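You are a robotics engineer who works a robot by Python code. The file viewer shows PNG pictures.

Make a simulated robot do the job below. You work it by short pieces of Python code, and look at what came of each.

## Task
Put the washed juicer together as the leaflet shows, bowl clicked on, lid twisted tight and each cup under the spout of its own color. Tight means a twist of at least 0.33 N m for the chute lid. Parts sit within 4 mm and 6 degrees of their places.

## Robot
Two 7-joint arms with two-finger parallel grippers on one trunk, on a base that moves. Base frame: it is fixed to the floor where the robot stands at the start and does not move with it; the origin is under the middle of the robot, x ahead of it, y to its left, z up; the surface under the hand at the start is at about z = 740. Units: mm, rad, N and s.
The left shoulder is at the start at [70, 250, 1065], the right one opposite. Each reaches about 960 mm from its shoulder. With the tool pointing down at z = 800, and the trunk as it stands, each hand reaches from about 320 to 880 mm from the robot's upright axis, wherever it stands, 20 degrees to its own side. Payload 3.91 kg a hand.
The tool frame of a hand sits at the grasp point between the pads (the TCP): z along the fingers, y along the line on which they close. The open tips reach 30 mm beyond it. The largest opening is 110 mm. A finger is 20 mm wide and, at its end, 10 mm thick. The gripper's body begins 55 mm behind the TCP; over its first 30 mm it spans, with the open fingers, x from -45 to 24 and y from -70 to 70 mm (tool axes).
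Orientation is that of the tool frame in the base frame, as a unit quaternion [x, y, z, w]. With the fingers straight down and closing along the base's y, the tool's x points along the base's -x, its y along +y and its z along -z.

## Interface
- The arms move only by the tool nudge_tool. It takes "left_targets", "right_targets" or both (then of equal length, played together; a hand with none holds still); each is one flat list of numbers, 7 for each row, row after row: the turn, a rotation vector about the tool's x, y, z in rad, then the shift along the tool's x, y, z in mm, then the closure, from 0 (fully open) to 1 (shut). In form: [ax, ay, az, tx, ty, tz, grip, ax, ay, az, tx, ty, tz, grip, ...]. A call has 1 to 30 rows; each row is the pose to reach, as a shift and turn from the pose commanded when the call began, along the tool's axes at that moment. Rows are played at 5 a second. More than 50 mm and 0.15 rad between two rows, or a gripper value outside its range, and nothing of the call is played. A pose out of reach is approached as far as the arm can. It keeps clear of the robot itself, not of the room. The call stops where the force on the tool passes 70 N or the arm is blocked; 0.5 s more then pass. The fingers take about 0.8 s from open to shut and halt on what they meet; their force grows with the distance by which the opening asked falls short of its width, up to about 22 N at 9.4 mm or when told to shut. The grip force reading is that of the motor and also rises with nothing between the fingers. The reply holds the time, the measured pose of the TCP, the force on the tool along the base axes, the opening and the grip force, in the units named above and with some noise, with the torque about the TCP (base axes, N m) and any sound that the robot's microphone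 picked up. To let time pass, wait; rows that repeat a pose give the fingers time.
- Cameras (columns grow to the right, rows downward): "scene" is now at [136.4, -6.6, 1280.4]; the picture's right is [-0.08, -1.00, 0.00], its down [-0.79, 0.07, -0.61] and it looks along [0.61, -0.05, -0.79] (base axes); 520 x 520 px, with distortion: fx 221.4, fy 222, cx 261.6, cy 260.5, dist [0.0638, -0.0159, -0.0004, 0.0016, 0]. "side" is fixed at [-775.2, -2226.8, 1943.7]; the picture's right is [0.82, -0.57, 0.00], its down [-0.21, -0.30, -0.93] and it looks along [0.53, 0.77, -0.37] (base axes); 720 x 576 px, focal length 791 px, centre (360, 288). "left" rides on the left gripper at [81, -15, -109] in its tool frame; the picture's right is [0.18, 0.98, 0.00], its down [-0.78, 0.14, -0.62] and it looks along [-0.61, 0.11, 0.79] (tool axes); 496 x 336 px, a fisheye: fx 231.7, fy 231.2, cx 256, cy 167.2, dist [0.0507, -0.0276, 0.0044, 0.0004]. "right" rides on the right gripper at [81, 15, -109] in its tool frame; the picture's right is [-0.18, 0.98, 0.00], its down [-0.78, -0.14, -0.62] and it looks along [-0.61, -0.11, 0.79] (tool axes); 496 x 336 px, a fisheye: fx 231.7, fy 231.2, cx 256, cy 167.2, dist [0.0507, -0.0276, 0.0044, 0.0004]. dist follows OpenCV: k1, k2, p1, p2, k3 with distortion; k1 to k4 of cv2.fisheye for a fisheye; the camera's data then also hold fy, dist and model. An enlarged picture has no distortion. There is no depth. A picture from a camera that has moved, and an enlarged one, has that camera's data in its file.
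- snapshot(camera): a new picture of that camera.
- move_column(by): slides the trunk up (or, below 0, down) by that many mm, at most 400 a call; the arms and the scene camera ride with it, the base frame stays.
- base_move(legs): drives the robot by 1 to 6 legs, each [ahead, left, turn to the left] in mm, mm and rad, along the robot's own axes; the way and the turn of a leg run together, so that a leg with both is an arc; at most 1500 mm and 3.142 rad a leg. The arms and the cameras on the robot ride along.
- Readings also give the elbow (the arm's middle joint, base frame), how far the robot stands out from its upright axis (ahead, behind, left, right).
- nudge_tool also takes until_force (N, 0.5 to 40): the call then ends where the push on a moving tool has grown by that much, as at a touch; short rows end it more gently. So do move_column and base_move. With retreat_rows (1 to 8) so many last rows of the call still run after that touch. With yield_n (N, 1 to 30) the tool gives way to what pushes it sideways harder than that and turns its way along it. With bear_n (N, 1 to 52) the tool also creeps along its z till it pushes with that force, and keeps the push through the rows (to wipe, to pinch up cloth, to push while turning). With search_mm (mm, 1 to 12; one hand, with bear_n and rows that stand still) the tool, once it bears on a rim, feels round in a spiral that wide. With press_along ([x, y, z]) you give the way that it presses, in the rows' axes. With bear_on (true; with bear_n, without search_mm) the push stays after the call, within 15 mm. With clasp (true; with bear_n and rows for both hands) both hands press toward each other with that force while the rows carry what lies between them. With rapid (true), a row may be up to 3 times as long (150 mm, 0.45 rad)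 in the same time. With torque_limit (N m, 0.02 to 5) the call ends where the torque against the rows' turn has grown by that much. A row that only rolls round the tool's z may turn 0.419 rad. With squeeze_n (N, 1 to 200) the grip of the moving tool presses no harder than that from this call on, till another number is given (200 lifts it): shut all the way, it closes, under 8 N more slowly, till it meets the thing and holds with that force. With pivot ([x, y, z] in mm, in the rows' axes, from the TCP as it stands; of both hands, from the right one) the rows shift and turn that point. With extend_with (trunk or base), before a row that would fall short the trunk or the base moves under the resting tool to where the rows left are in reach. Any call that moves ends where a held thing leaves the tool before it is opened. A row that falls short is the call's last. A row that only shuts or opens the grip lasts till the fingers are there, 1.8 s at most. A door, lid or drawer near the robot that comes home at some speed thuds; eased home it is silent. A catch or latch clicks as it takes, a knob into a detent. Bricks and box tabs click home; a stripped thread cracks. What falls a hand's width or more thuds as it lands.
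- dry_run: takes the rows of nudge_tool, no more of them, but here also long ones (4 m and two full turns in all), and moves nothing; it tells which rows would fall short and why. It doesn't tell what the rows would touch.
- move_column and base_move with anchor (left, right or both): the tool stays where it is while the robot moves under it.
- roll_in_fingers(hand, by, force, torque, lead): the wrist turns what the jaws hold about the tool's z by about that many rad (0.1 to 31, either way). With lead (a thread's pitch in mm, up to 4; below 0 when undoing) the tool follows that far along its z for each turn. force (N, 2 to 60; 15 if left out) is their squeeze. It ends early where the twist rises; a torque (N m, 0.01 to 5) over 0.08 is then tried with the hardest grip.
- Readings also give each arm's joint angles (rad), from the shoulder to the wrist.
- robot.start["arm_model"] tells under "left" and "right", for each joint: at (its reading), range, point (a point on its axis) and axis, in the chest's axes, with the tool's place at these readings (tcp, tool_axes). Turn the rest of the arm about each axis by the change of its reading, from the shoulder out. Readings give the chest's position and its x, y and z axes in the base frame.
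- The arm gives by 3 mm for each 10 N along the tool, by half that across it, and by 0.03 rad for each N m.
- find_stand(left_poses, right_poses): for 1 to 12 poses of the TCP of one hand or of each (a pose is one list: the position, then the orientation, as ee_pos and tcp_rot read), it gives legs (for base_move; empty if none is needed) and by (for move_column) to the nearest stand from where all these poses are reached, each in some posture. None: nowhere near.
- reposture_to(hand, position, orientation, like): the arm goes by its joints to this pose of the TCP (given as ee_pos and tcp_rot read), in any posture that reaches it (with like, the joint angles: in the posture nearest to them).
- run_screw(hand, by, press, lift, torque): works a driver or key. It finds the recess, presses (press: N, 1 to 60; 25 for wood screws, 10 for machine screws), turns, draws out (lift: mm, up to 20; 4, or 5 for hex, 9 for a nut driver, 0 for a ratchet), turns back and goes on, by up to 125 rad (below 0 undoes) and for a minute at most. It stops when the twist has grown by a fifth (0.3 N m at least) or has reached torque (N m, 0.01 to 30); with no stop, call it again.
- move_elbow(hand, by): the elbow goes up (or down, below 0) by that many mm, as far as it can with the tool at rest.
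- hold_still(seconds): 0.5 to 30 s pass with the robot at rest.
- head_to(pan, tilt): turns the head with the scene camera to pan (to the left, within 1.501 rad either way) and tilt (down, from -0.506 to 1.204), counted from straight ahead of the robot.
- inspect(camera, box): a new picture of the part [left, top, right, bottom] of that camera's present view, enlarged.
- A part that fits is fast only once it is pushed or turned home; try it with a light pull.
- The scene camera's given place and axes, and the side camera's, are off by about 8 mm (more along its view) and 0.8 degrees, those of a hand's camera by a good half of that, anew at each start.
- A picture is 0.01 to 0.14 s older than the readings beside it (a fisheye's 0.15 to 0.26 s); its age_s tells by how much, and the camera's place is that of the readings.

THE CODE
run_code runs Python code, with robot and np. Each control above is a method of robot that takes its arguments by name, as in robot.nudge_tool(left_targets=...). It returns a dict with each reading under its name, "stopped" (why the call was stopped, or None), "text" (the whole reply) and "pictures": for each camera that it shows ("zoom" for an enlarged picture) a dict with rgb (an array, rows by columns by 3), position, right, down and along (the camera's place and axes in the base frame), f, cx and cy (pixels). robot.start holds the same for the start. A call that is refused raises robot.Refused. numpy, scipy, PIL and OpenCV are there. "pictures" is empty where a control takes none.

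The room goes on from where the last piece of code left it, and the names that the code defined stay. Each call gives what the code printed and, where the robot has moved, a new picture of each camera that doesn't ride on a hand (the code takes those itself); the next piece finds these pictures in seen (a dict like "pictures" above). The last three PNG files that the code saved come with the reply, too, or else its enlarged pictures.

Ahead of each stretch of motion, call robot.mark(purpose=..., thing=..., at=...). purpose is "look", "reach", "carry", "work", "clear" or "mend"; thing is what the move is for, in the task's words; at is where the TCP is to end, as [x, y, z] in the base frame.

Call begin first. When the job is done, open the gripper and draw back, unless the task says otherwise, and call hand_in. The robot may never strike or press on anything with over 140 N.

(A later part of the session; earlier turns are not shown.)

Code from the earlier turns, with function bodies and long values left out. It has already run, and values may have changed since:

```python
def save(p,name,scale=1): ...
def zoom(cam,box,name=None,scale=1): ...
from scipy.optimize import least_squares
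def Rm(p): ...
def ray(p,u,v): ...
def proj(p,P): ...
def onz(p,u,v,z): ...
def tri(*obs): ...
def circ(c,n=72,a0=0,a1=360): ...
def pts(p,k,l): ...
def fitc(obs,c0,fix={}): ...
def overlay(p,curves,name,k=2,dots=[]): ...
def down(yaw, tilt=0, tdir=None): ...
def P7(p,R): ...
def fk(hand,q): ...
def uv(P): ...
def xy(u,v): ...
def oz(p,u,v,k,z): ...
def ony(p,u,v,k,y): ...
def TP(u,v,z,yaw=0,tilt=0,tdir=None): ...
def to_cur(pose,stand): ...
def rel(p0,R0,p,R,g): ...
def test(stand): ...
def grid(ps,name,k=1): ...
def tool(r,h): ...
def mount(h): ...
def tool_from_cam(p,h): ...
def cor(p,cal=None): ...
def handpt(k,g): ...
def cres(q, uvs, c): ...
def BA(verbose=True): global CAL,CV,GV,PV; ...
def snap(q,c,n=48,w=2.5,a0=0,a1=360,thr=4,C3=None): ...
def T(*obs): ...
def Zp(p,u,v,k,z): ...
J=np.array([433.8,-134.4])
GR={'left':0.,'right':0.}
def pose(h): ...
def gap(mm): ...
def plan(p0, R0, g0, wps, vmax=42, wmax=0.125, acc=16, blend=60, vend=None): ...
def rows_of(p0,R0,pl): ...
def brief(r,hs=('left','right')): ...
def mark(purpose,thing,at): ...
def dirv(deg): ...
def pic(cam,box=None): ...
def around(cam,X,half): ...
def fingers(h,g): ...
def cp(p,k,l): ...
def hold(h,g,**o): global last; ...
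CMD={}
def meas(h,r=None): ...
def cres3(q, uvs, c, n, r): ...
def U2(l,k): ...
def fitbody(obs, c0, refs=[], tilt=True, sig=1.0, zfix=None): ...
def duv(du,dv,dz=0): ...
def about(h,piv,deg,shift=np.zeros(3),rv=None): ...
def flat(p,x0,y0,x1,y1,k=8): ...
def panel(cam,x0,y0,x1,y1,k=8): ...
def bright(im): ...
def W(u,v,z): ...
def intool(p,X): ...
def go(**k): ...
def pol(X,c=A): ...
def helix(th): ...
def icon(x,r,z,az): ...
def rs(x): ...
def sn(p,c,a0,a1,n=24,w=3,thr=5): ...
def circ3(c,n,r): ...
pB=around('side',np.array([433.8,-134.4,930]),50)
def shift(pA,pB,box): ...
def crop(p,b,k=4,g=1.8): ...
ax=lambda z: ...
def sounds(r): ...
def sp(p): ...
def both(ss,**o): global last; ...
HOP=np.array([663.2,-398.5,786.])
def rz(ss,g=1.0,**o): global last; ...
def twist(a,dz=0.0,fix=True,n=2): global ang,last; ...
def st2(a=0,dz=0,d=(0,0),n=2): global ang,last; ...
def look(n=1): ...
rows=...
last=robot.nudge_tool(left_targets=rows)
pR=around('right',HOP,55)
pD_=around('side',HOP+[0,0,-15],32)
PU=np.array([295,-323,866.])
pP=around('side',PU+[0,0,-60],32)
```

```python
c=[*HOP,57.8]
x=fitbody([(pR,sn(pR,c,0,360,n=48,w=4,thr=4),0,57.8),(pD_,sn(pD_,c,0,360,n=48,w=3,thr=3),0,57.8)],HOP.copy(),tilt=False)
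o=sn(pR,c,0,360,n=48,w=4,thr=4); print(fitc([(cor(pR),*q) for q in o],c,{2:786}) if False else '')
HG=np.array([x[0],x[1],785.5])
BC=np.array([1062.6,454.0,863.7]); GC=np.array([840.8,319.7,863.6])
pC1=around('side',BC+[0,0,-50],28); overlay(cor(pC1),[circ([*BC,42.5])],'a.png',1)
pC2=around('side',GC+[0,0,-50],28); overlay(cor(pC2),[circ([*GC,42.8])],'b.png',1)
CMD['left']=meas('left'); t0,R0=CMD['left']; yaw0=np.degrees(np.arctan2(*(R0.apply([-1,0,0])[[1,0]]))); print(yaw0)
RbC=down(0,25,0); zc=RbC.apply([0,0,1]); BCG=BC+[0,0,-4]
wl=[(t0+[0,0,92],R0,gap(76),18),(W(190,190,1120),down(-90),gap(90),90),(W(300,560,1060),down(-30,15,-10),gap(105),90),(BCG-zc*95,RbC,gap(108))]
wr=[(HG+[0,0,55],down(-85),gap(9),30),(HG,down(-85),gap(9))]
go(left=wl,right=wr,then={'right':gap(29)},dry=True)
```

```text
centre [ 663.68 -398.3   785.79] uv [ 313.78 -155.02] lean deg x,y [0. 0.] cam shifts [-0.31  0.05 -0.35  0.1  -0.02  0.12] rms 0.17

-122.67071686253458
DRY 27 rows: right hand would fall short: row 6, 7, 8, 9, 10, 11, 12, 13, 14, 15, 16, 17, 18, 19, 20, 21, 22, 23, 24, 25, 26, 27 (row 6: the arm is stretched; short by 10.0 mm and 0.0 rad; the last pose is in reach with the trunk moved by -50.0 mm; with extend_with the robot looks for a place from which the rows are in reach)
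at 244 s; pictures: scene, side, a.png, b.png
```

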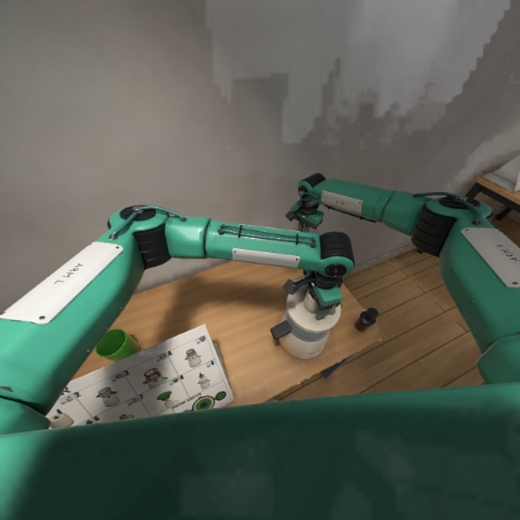

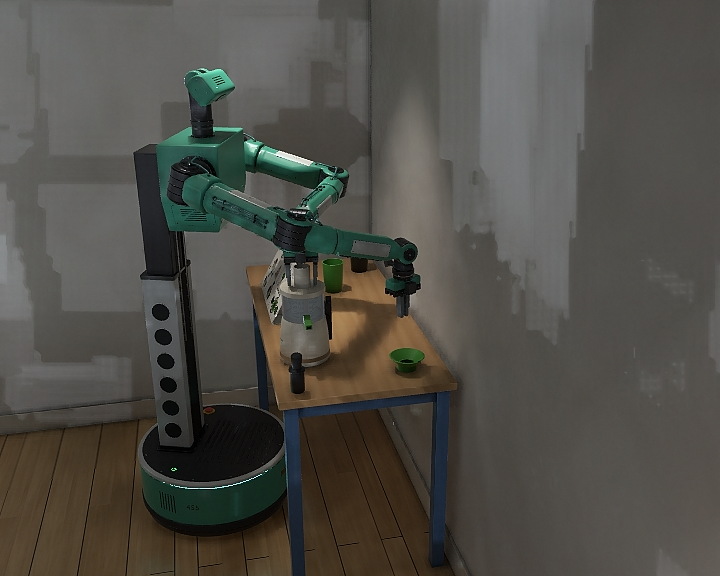

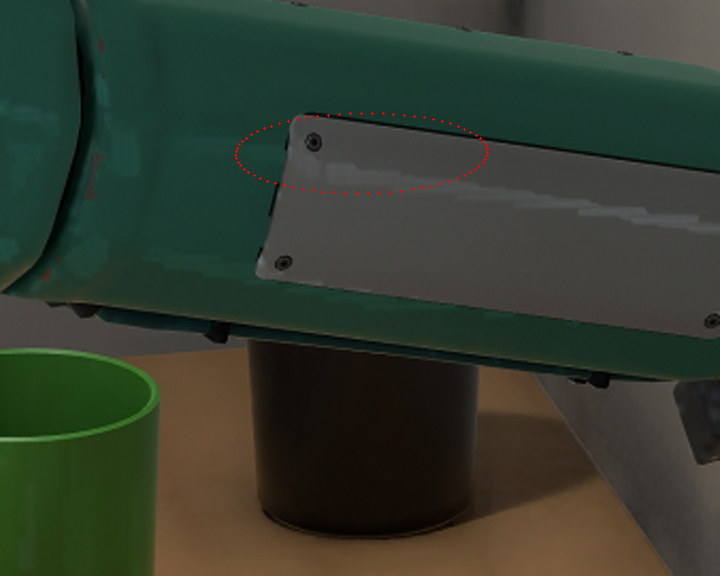

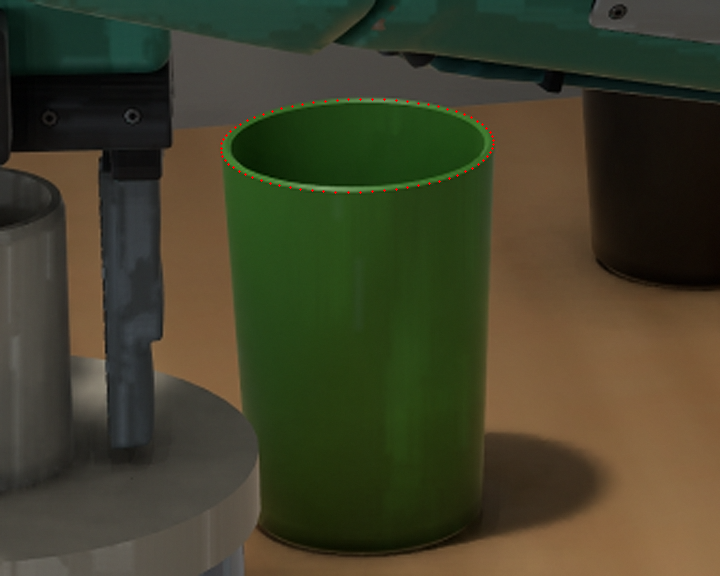

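```python
RH=down(-42,8,-42); zh=RH.apply([0,0,1]); HG=np.array([x[0],x[1],762.5])-zh*22
wr=[(HG+[0,0,60],RH,gap(9),30),(HG,RH,gap(9))]
mark('reach','hopper',HG)
go(left=wl,right=wr)
print(uv(last['left_elbow']),look(1))
pR=around('right',HOP+[0,0,-20],75); 
overlay(cor(pR),[circ([x[0],x[1],786,57.8]),circ([x[0],x[1],762.5,23])],'c.png',2)
p4=around('left',BC,90); overlay(cor(p4),[circ([*BC,42.5])],'d.png',1)
```

```text
left pos [1020.7, 455.0, 944.7] F [0.6, 0.3, 0.5] T [-0.03, -0.03, 0.0] gap 106.8 gf 0.0 q [0.974, 1.56, -1.6, 1.759, 0.906, -0.778, 1.325] elbow [753.9, 696.7, 1334.1]
right pos [662.3, -396.2, 785.8] F [-0.1, 0.2, 0.6] T [0.01, 0.01, 0.01] gap 9.6 gf 0.1 q [1.077, 0.211, -1.669, 0.524, -1.721, 0.922, -2.742] elbow [347.3, -239.9, 1159.8]
stopped: None | clock 250.7 | ["left joints allow a turn about the tool's z of: [4.189, -1.571]", "right joints allow a turn about the tool's z of: [5.76, -0.175]"]
left meas [1020.42  455.46  943.67] err [-2.03  1.46 -2.13] [0.21 0.4  0.29]
right meas [ 661.49 -396.63  786.27] err [ 0.09 -0.38  1.98] [-0.14  0.17 -0.41]
[-24.65 890.27] [((-0.67, 0.45), 0.29)]
at 251 s; pictures: scene, side, c.png, d.png
```

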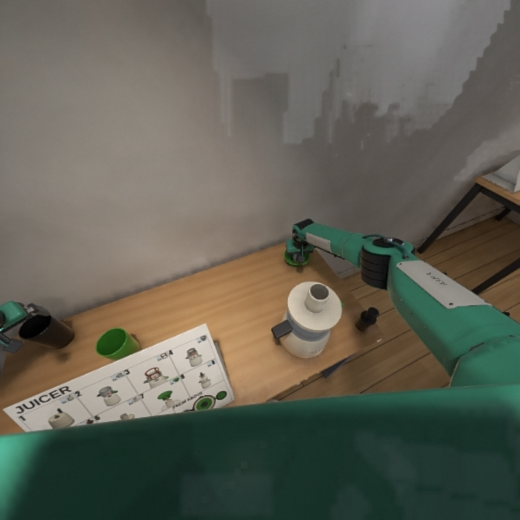

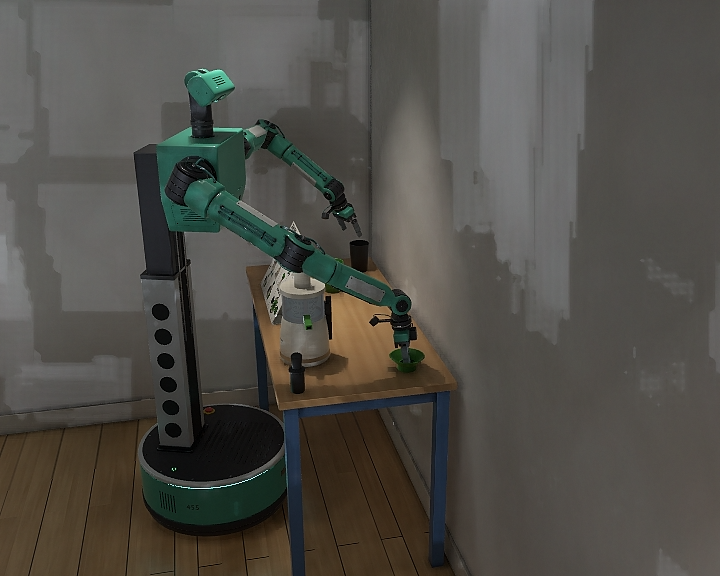

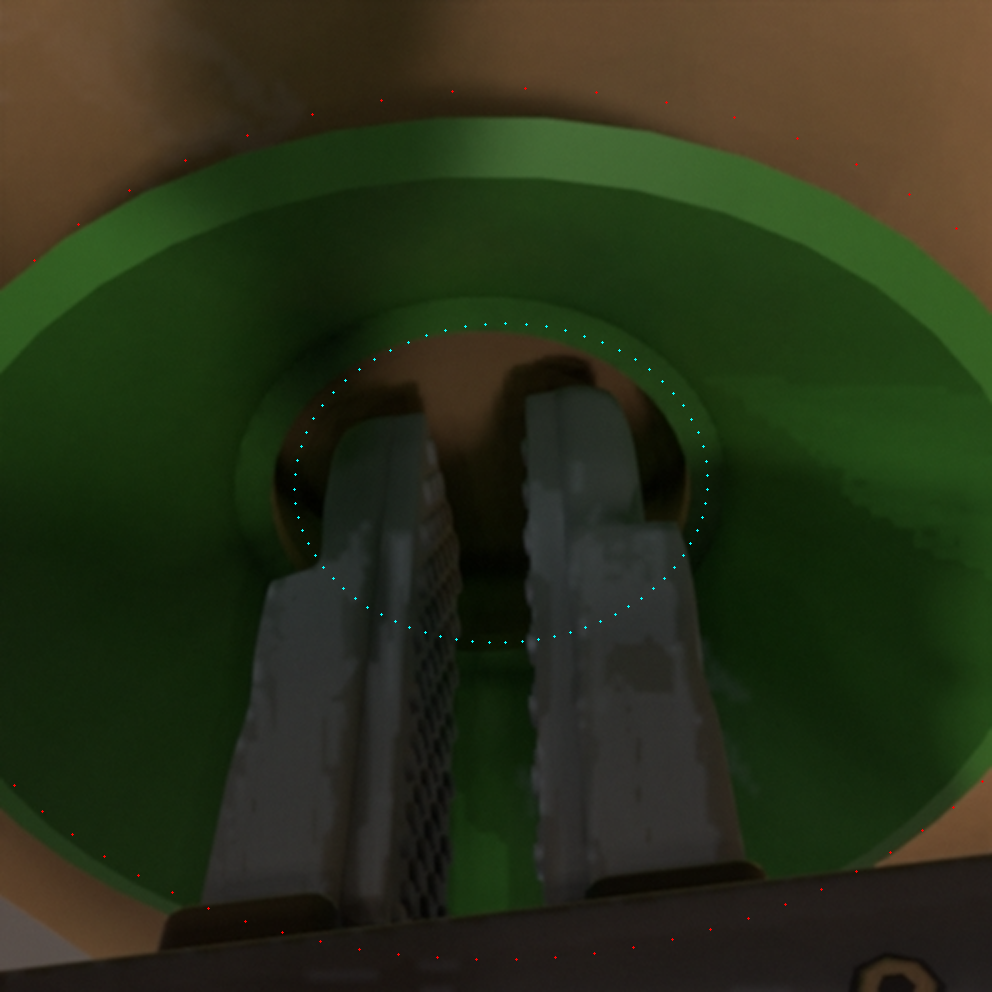

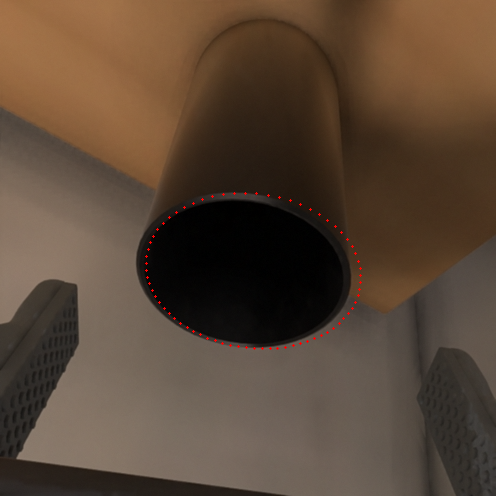

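```python
def fit1(p,obs,c0):
    q=cor(p)
    f=lambda c:np.concatenate([cres3(q,uv_,c+[0,0,dz],np.array([0,0,1.]),r) for uv_,dz,r in obs])
    r=least_squares(f,np.array(c0,float),loss='soft_l1'); return r.x,round(float(np.sqrt(np.mean(r.fun**2))),2)
pR=around('right',HOP+[0,0,-10],115)
o1=sn(pR,[x[0],x[1],785,57.8],0,360,n=60,w=12,thr=8)
c,e=fit1(pR,[(o1,0,57.8)],[x[0],x[1],785]); print(len(o1),c,e,intool(pR,c))
o1=sn(pR,[*c,57.8],0,360,n=60,w=3,thr=6)
c,e=fit1(pR,[(o1,0,57.8)],c); print(len(o1),c,e,intool(pR,c),intool(pR,c+[0,0,-23.3]))
overlay(cor(pR),[circ([*c,57.8]),circ([c[0],c[1],c[2]-23.3,23])],'c.png',2)
```

```text
40 [ 662.76 -400.92  786.75] 5.35 [-4.1  -1.44  0.57]
44 [ 662.73 -400.93  787.09] 0.21 [-4.13 -1.48  0.23] [-0.9  -1.39 23.3 ]
at 251 s; pictures: c.png
```

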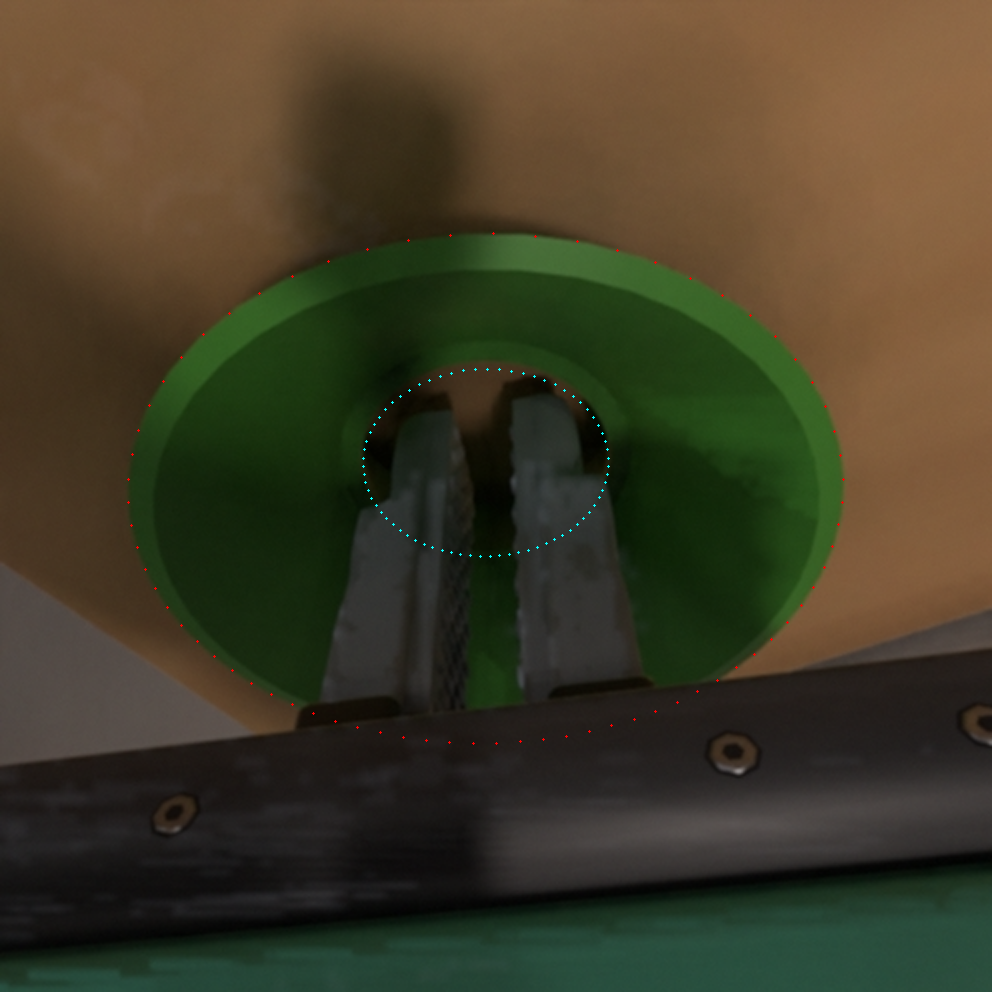

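```python
t0,R0=CMD['right']
go(right=[(t0+[0,0,-4],R0,gap(13))],then={'right':gap(30)})
pR=around('right',HOP+[0,0,-10],115)
o1=sn(pR,[*c,57.8],0,360,n=60,w=12,thr=8); c2,e=fit1(pR,[(o1,0,57.8)],c)
o1=sn(pR,[*c2,57.8],0,360,n=60,w=3,thr=6); c2,e=fit1(pR,[(o1,0,57.8)],c2); print(c2,e,intool(pR,c2),intool(pR,c2+[0,0,-25.5]))
overlay(cor(pR),[circ([*c2,57.8]),circ([c2[0],c2[1],c2[2]-25.5,23])],'c.png',2)
```

```text
right pos [662.7, -396.7, 783.1] F [0.2, -0.5, 3.2] T [-0.02, -0.02, -0.04] gap 24.3 gf 0.1 q [1.07, 0.201, -1.66, 0.496, -1.709, 0.916, -2.766] elbow [352.4, -235.3, 1156.3]
stopped: None | clock 256.0 | ["right joints allow a turn about the tool's z of: [5.76, -0.175]"]
right meas [ 662.84 -396.17  783.85] err [1.41 0.22 2.87] [ 0.2  -0.21 -0.33]
[ 665.7  -401.1   784.84] 1.15 [-5.67 -2.19  0.54] [-2.14 -2.3  25.79]
at 256 s; pictures: scene, side, c.png
```

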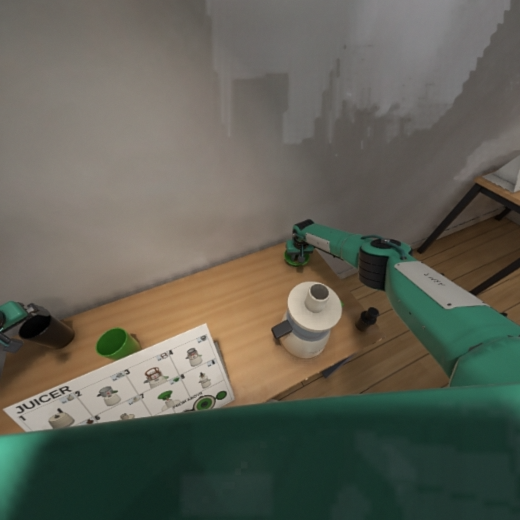

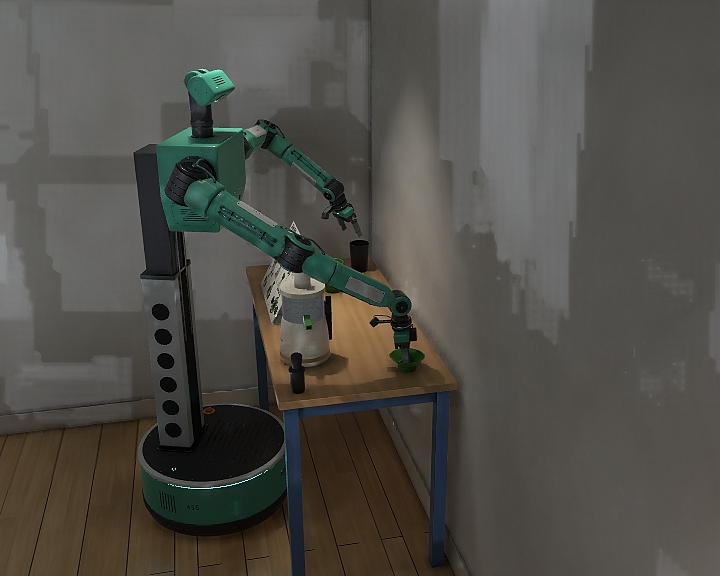

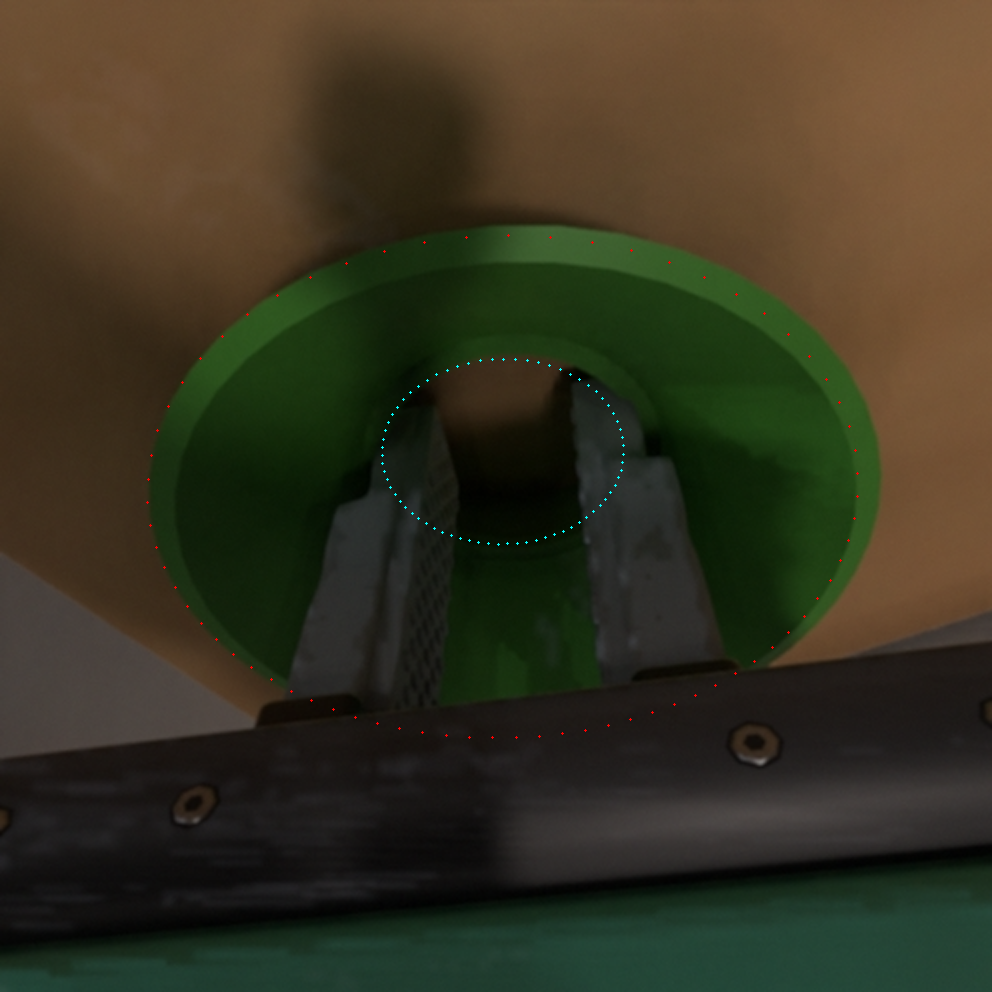

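```python
pts_=np.array([[149,490],[200,355],[320,270],[420,236],[520,224],[640,240],[760,290],[850,380],[881,470],[860,570],[790,650],[190,620],[270,688]])/2
c2,e=fit1(pR,[(pts_,0,57.8)],c); print(c2,e)
o1=sn(pR,[*c2,57.8],0,360,n=60,w=2.5,thr=6); c2,e=fit1(pR,[(o1,0,57.8)],c2); print(c2,e,intool(pR,c2),intool(pR,c2+[0,0,-25.5]))
overlay(cor(pR),[circ([*c2,57.8]),circ([c2[0],c2[1],c2[2]-25.5,23])],'c.png',2)
```

```text
[ 665.27 -397.91  788.71] 0.81
[ 665.55 -397.96  787.73] 0.6 [-3.85  0.04 -2.62] [-0.32 -0.07 22.63]
at 256 s; pictures: c.png
```

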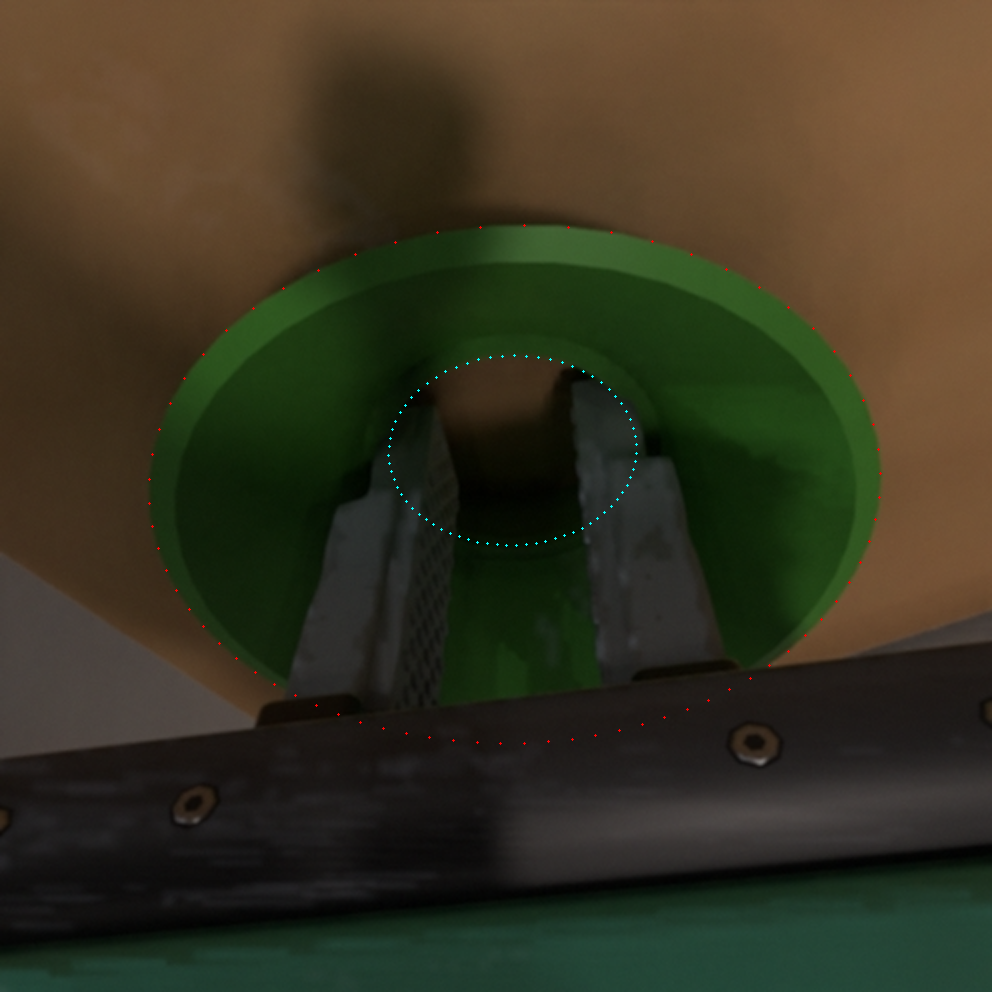

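```python
mark('carry','hopper',[J[0],J[1],1095])
CMD['right']=(CMD['right'][0]+[0,0,-0.0],CMD['right'][1])
go(right=[(CMD['right'][0]+[-6,6,45],RH,gap(30))],pk=dict(vmax=25,acc=10))
pR=around('right',CMD['right'][0]+[0,0,-10],115)
c3=CMD['right'][0]+CMD['right'][1].apply([-3.85,0,-2.6])
o1=sn(pR,[*c3,57.8],0,360,n=60,w=8,thr=8); c3,e=fit1(pR,[(o1,0,57.8)],c3); print(c3,e,intool(pR,c3))
overlay(cor(pR),[circ([*c3,57.8])],'c.png',1)
pD_=around('side',c3+[0,0,-15],32); overlay(cor(pD_),[circ([*c3,57.8]),circ([c3[0],c3[1],c3[2]-45.5,32])],'b.png',1)
```

```text
right pos [655.0, -389.5, 826.5] F [0.7, -0.6, -0.8] T [0.02, -0.04, -0.04] gap 24.3 gf 0.1 q [1.143, 0.337, -1.7, 0.791, -1.77, 0.97, -2.594] elbow [315.2, -277.0, 1186.7]
stopped: None | clock 257.3 | ["right joints allow a turn about the tool's z of: [5.76, -0.349]"]
right meas [ 655.56 -389.93  827.7 ] err [-0.36  0.39  0.71] [-0.14 -0.07  0.07]
[ 658.72 -392.72  831.84] 2.75 [-3.89 -0.03 -2.42]
at 257 s; pictures: scene, side, c.png, b.png
```

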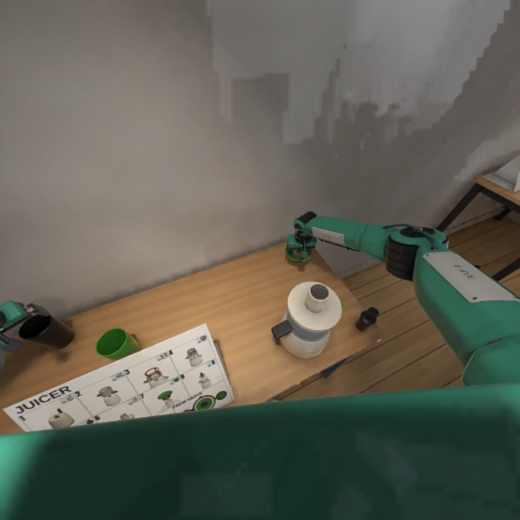

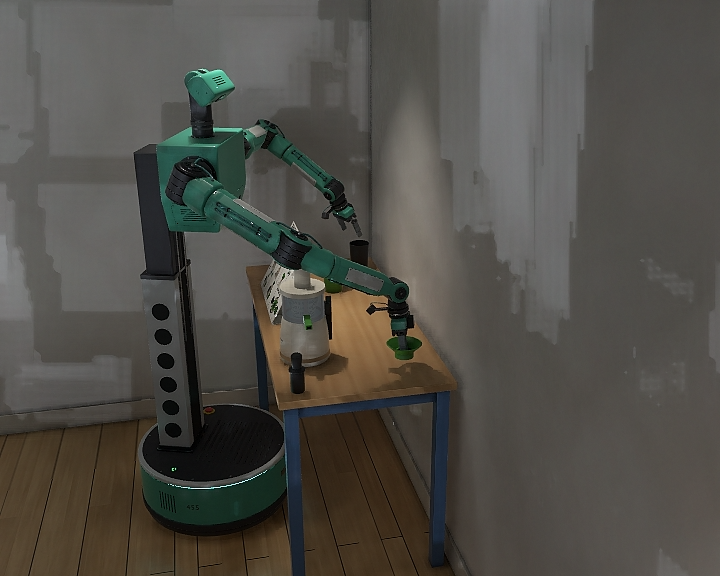

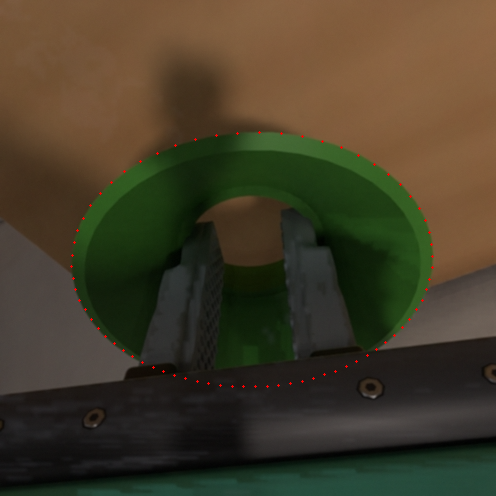

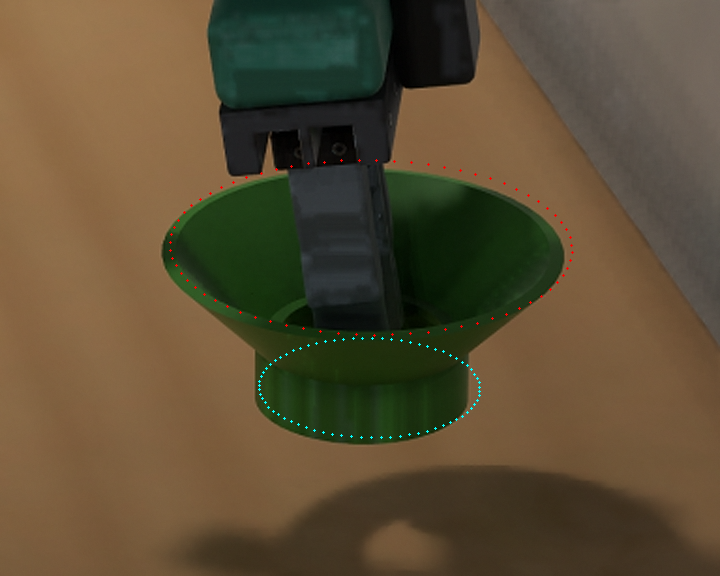

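```python
RH2=down(-50,8,-50); off=RH2.apply([-3.87,0,-2.5])
HT=np.array([J[0],J[1],1069+12+45.5])-off
mark('carry','hopper',HT-[0,0,27])
go(right=[(np.array([585,-310,1145.]),RH2,gap(30),120),(HT+[0,0,16],RH2,gap(30),14),(HT,RH2,gap(30))],pk=dict(vmax=38,acc=11))
ch=np.array([J[0],J[1],1126.5])
pF=around('side',ch+[0,0,-50],30); pS=around('scene',ch+[0,0,-40],42); pR=around('right',ch+[0,0,-10],115)
cs=[circ([*ch,57.8]),circ([J[0],J[1],1081,32]),circ([J[0],J[1],1069,26.5]),circ([J[0],J[1],1000,26.5]),circ([J[0],J[1],1000,73.9])]
overlay(cor(pF),cs,'b.png',2); overlay(cor(pS),cs,'a.png',2); overlay(cor(pR),cs,'c.png',2)
```

```text
right pos [432.6, -131.5, 1121.1] F [1.0, -0.1, -0.4] T [-0.01, 0.01, -0.03] gap 24.3 gf 0.0 q [1.538, 0.873, -1.674, 2.4, -1.824, 1.513, -1.463] elbow [140.7, -358.9, 1341.9]
stopped: None | clock 261.9 | ["right joints allow a turn about the tool's z of: [4.538, -1.571]"]
right meas [ 432.79 -130.7  1120.59] err [ 1.23  1.04 -2.89] [-0.03 -0.08  0.01]
at 262 s; pictures: scene, side, b.png, a.png, c.png
```

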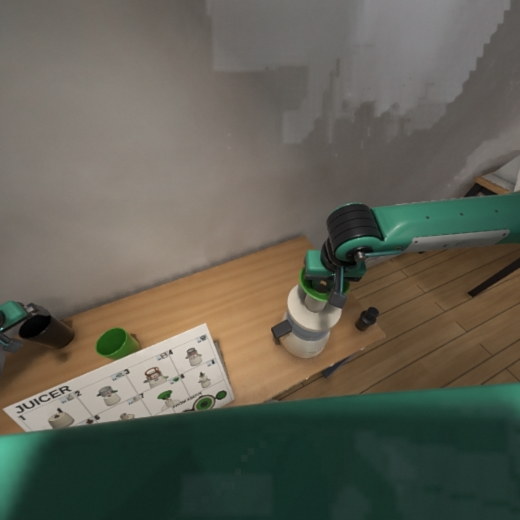

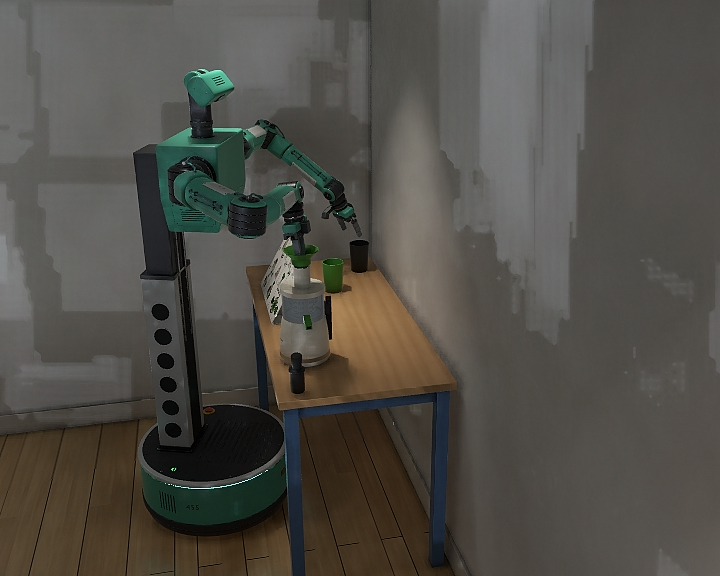

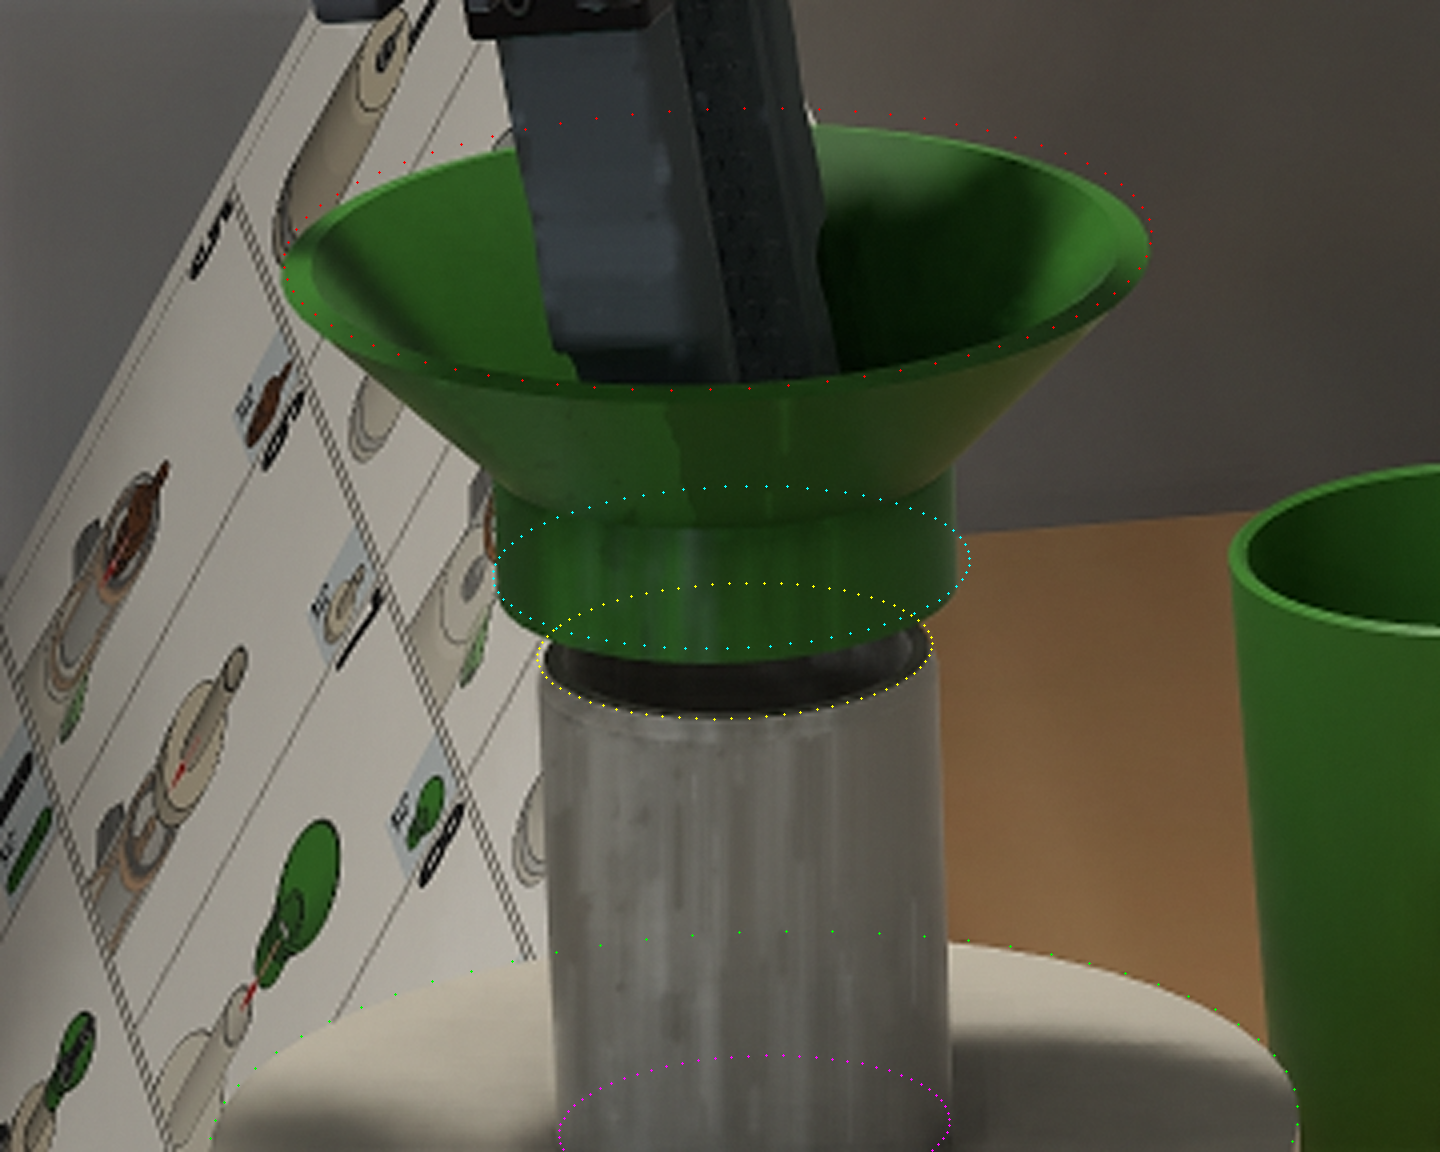

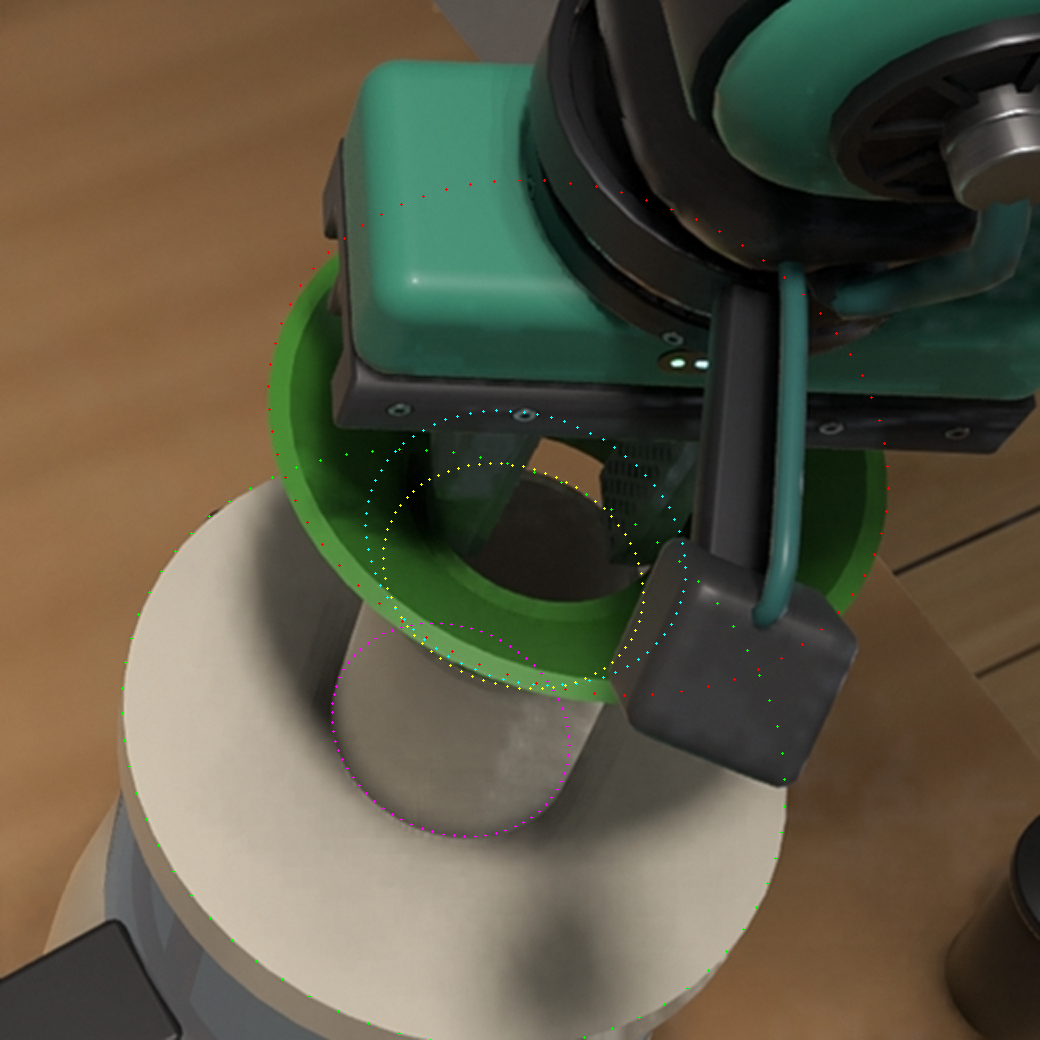

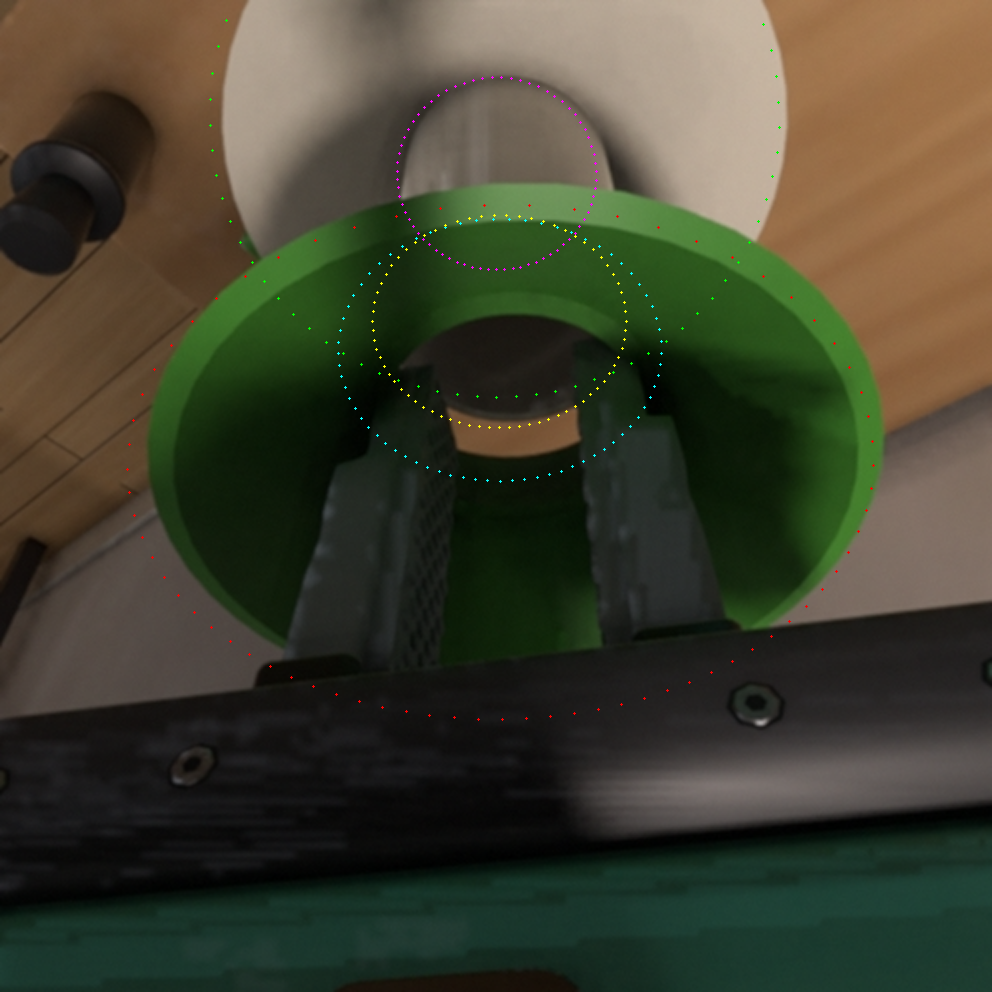

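```python
P2=lambda l:np.array(l,float)/2-0.25
hF=P2([[283,278],[320,215],[400,176],[500,151],[830,126],[930,133],[1030,155],[1110,192],[1150,245],[1110,312],[1000,364],[880,390],[740,402],[600,399],[470,381],[350,343]])
cF=P2([[497,590],[540,635],[620,657],[700,662],[800,655],[880,638],[940,607]])
hS=P2([[335,255],[290,310],[269,400],[280,480],[320,555],[380,620],[460,670],[540,695],[610,703],[845,608],[875,555],[888,480]])
hR=P2([[149,450],[180,350],[260,262],[380,202],[520,183],[650,198],[770,255],[855,350],[884,440],[865,530],[790,610],[190,570],[260,636]])
lS=sn(pS,[J[0],J[1],1000,73.9],20,200,n=30,w=3,thr=4); tS=sn(pS,[J[0],J[1],1000,26.8],70,190,n=12,w=2,thr=3)
lR=np.vstack([sn(pR,[J[0],J[1],1000,73.9],0,360,n=72,w=8,thr=15)]); lR=lR[(lR[:,1]<118)&((lR[:,0]<135)|(lR[:,0]>370))]
lF=sn(pF,[J[0],J[1],1000,73.9],0,360,n=72,w=2.5,thr=6); lF=lF[(lF[:,0]<250)|(lF[:,0]>490)]
print(len(lS),len(lR),len(lF))
L0=[J[0],J[1],1000,73.9]
xh=fitbody([(pF,hF,0,57.8),(pF,cF,-45.5,30.8),(pS,hS,0,57.8),(pR,hR,0,57.8)],ch.copy(),refs=[(pS,lS,L0),(pR,lR,L0),(pF,lF,L0)],sig=1.5)
n=np.array([xh[3],xh[4],1.]); cb=xh[:3]-45.5*n; print('collar bottom',cb,uv(cb),'ledge',uv(xh[:3]-27*n))
```

```text
24 18 22
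centre [ 433.64 -133.75 1124.52] uv [-0.4   0.53] lean deg x,y [0.29 0.03] cam shifts [ 0.26  0.58  0.19  0.34  0.15  0.39 -2.06 -1.21  1.55] rms 0.7
collar bottom [ 433.41 -133.78 1079.02] [-0.6   0.42] ledge [-0.52  0.47]
at 262 s; pictures: none, as the robot has not moved
```

```python
mark('carry','hopper',meas('right')[0]-[0,0,27])
Ri=CMD['right'][1].inv(); rows=[]
for i,s in enumerate([2.5,6,9,12,15,18,20.5,22.5,24,25.5]):
    d=Ri.apply(duv(0.9,-0.4,0)*min(1,(i+1)/2)+[0,0,-s]); rows+=[0,0,0,*[float(x) for x in d],gap(30)]
last=robot.nudge_tool(right_targets=rows,until_force=2.5)
brief(last,['right']); print(look(1),meas('right')[0])
pF=around('side',ch+[0,0,-50],30)
overlay(cor(pF),[circ([J[0],J[1],1097,57.8]),circ([J[0],J[1],1051.5,30.8])],'b.png',1)
```

```text
right pos [432.4, -131.6, 1098.8] F [-0.7, -0.5, 0.2] T [-0.01, 0.02, -0.03] gap 24.3 gf 0.0 q [1.496, 0.869, -1.7, 2.386, -1.885, 1.492, -1.464] elbow [137.6, -358.2, 1324.5]
stopped: stopped in row 10 (right hand): the force on the tool changed by as much as was asked; the commanded pose now lies on the row's line, as far along as the tool got | clock 264.5 | ["right joints allow a turn about the tool's z of: [4.712, -1.571]", "stopped in row 10 (right hand): the force on the tool changed by as much as was asked; the commanded pose now lies on the row's line, as far along as the tool got"]
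[((-0.67, 0.45), 0.28)] [ 432.9  -131.74 1099.67]
at 264 s; pictures: scene, side, b.png
```

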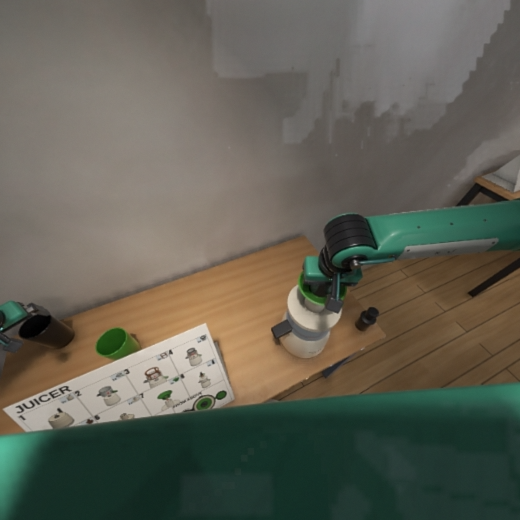

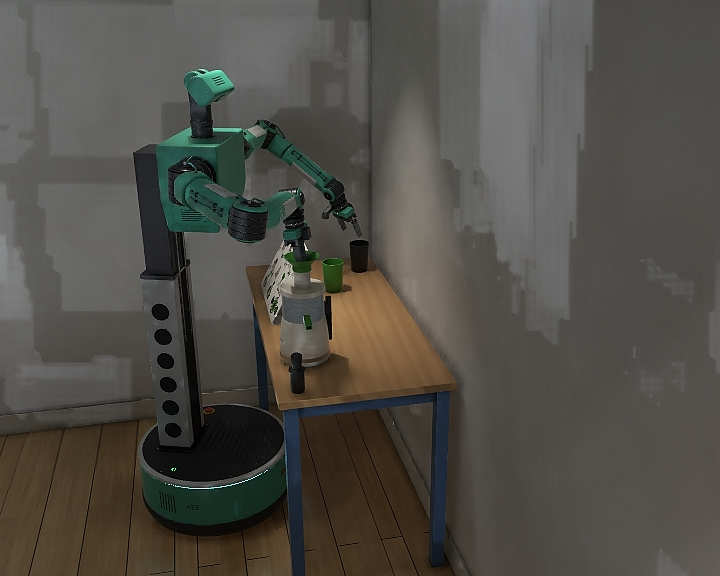

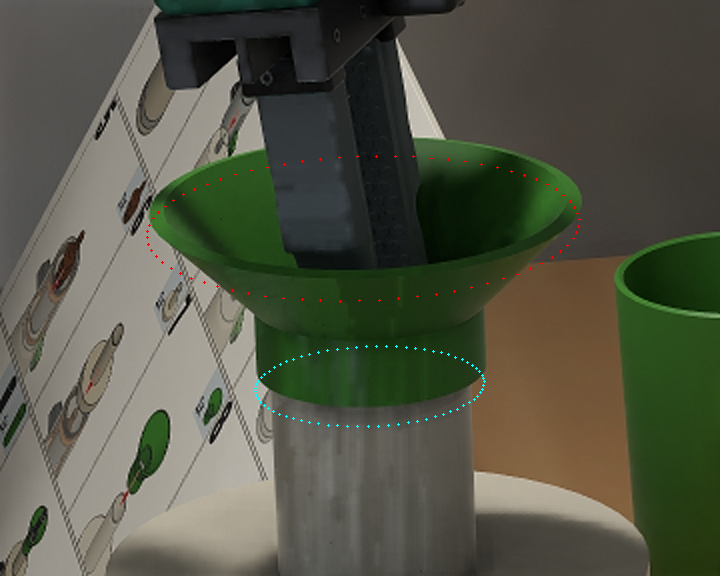

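```python
PU=np.array([294.8,-321.5,863.])
pP=around('side',PU+[0,0,-60],32); pP2=around('scene',PU+[0,0,-50],22)
cs=[circ([*PU,18]),circ([PU[0],PU[1],817.5,26]),circ([PU[0],PU[1],741.5,22]),circ([PU[0],PU[1],867.5,13])]
overlay(cor(pP),cs,'b.png',2); overlay(cor(pP2),cs,'a.png',2)
```

```text
at 264 s; pictures: b.png, a.png
```

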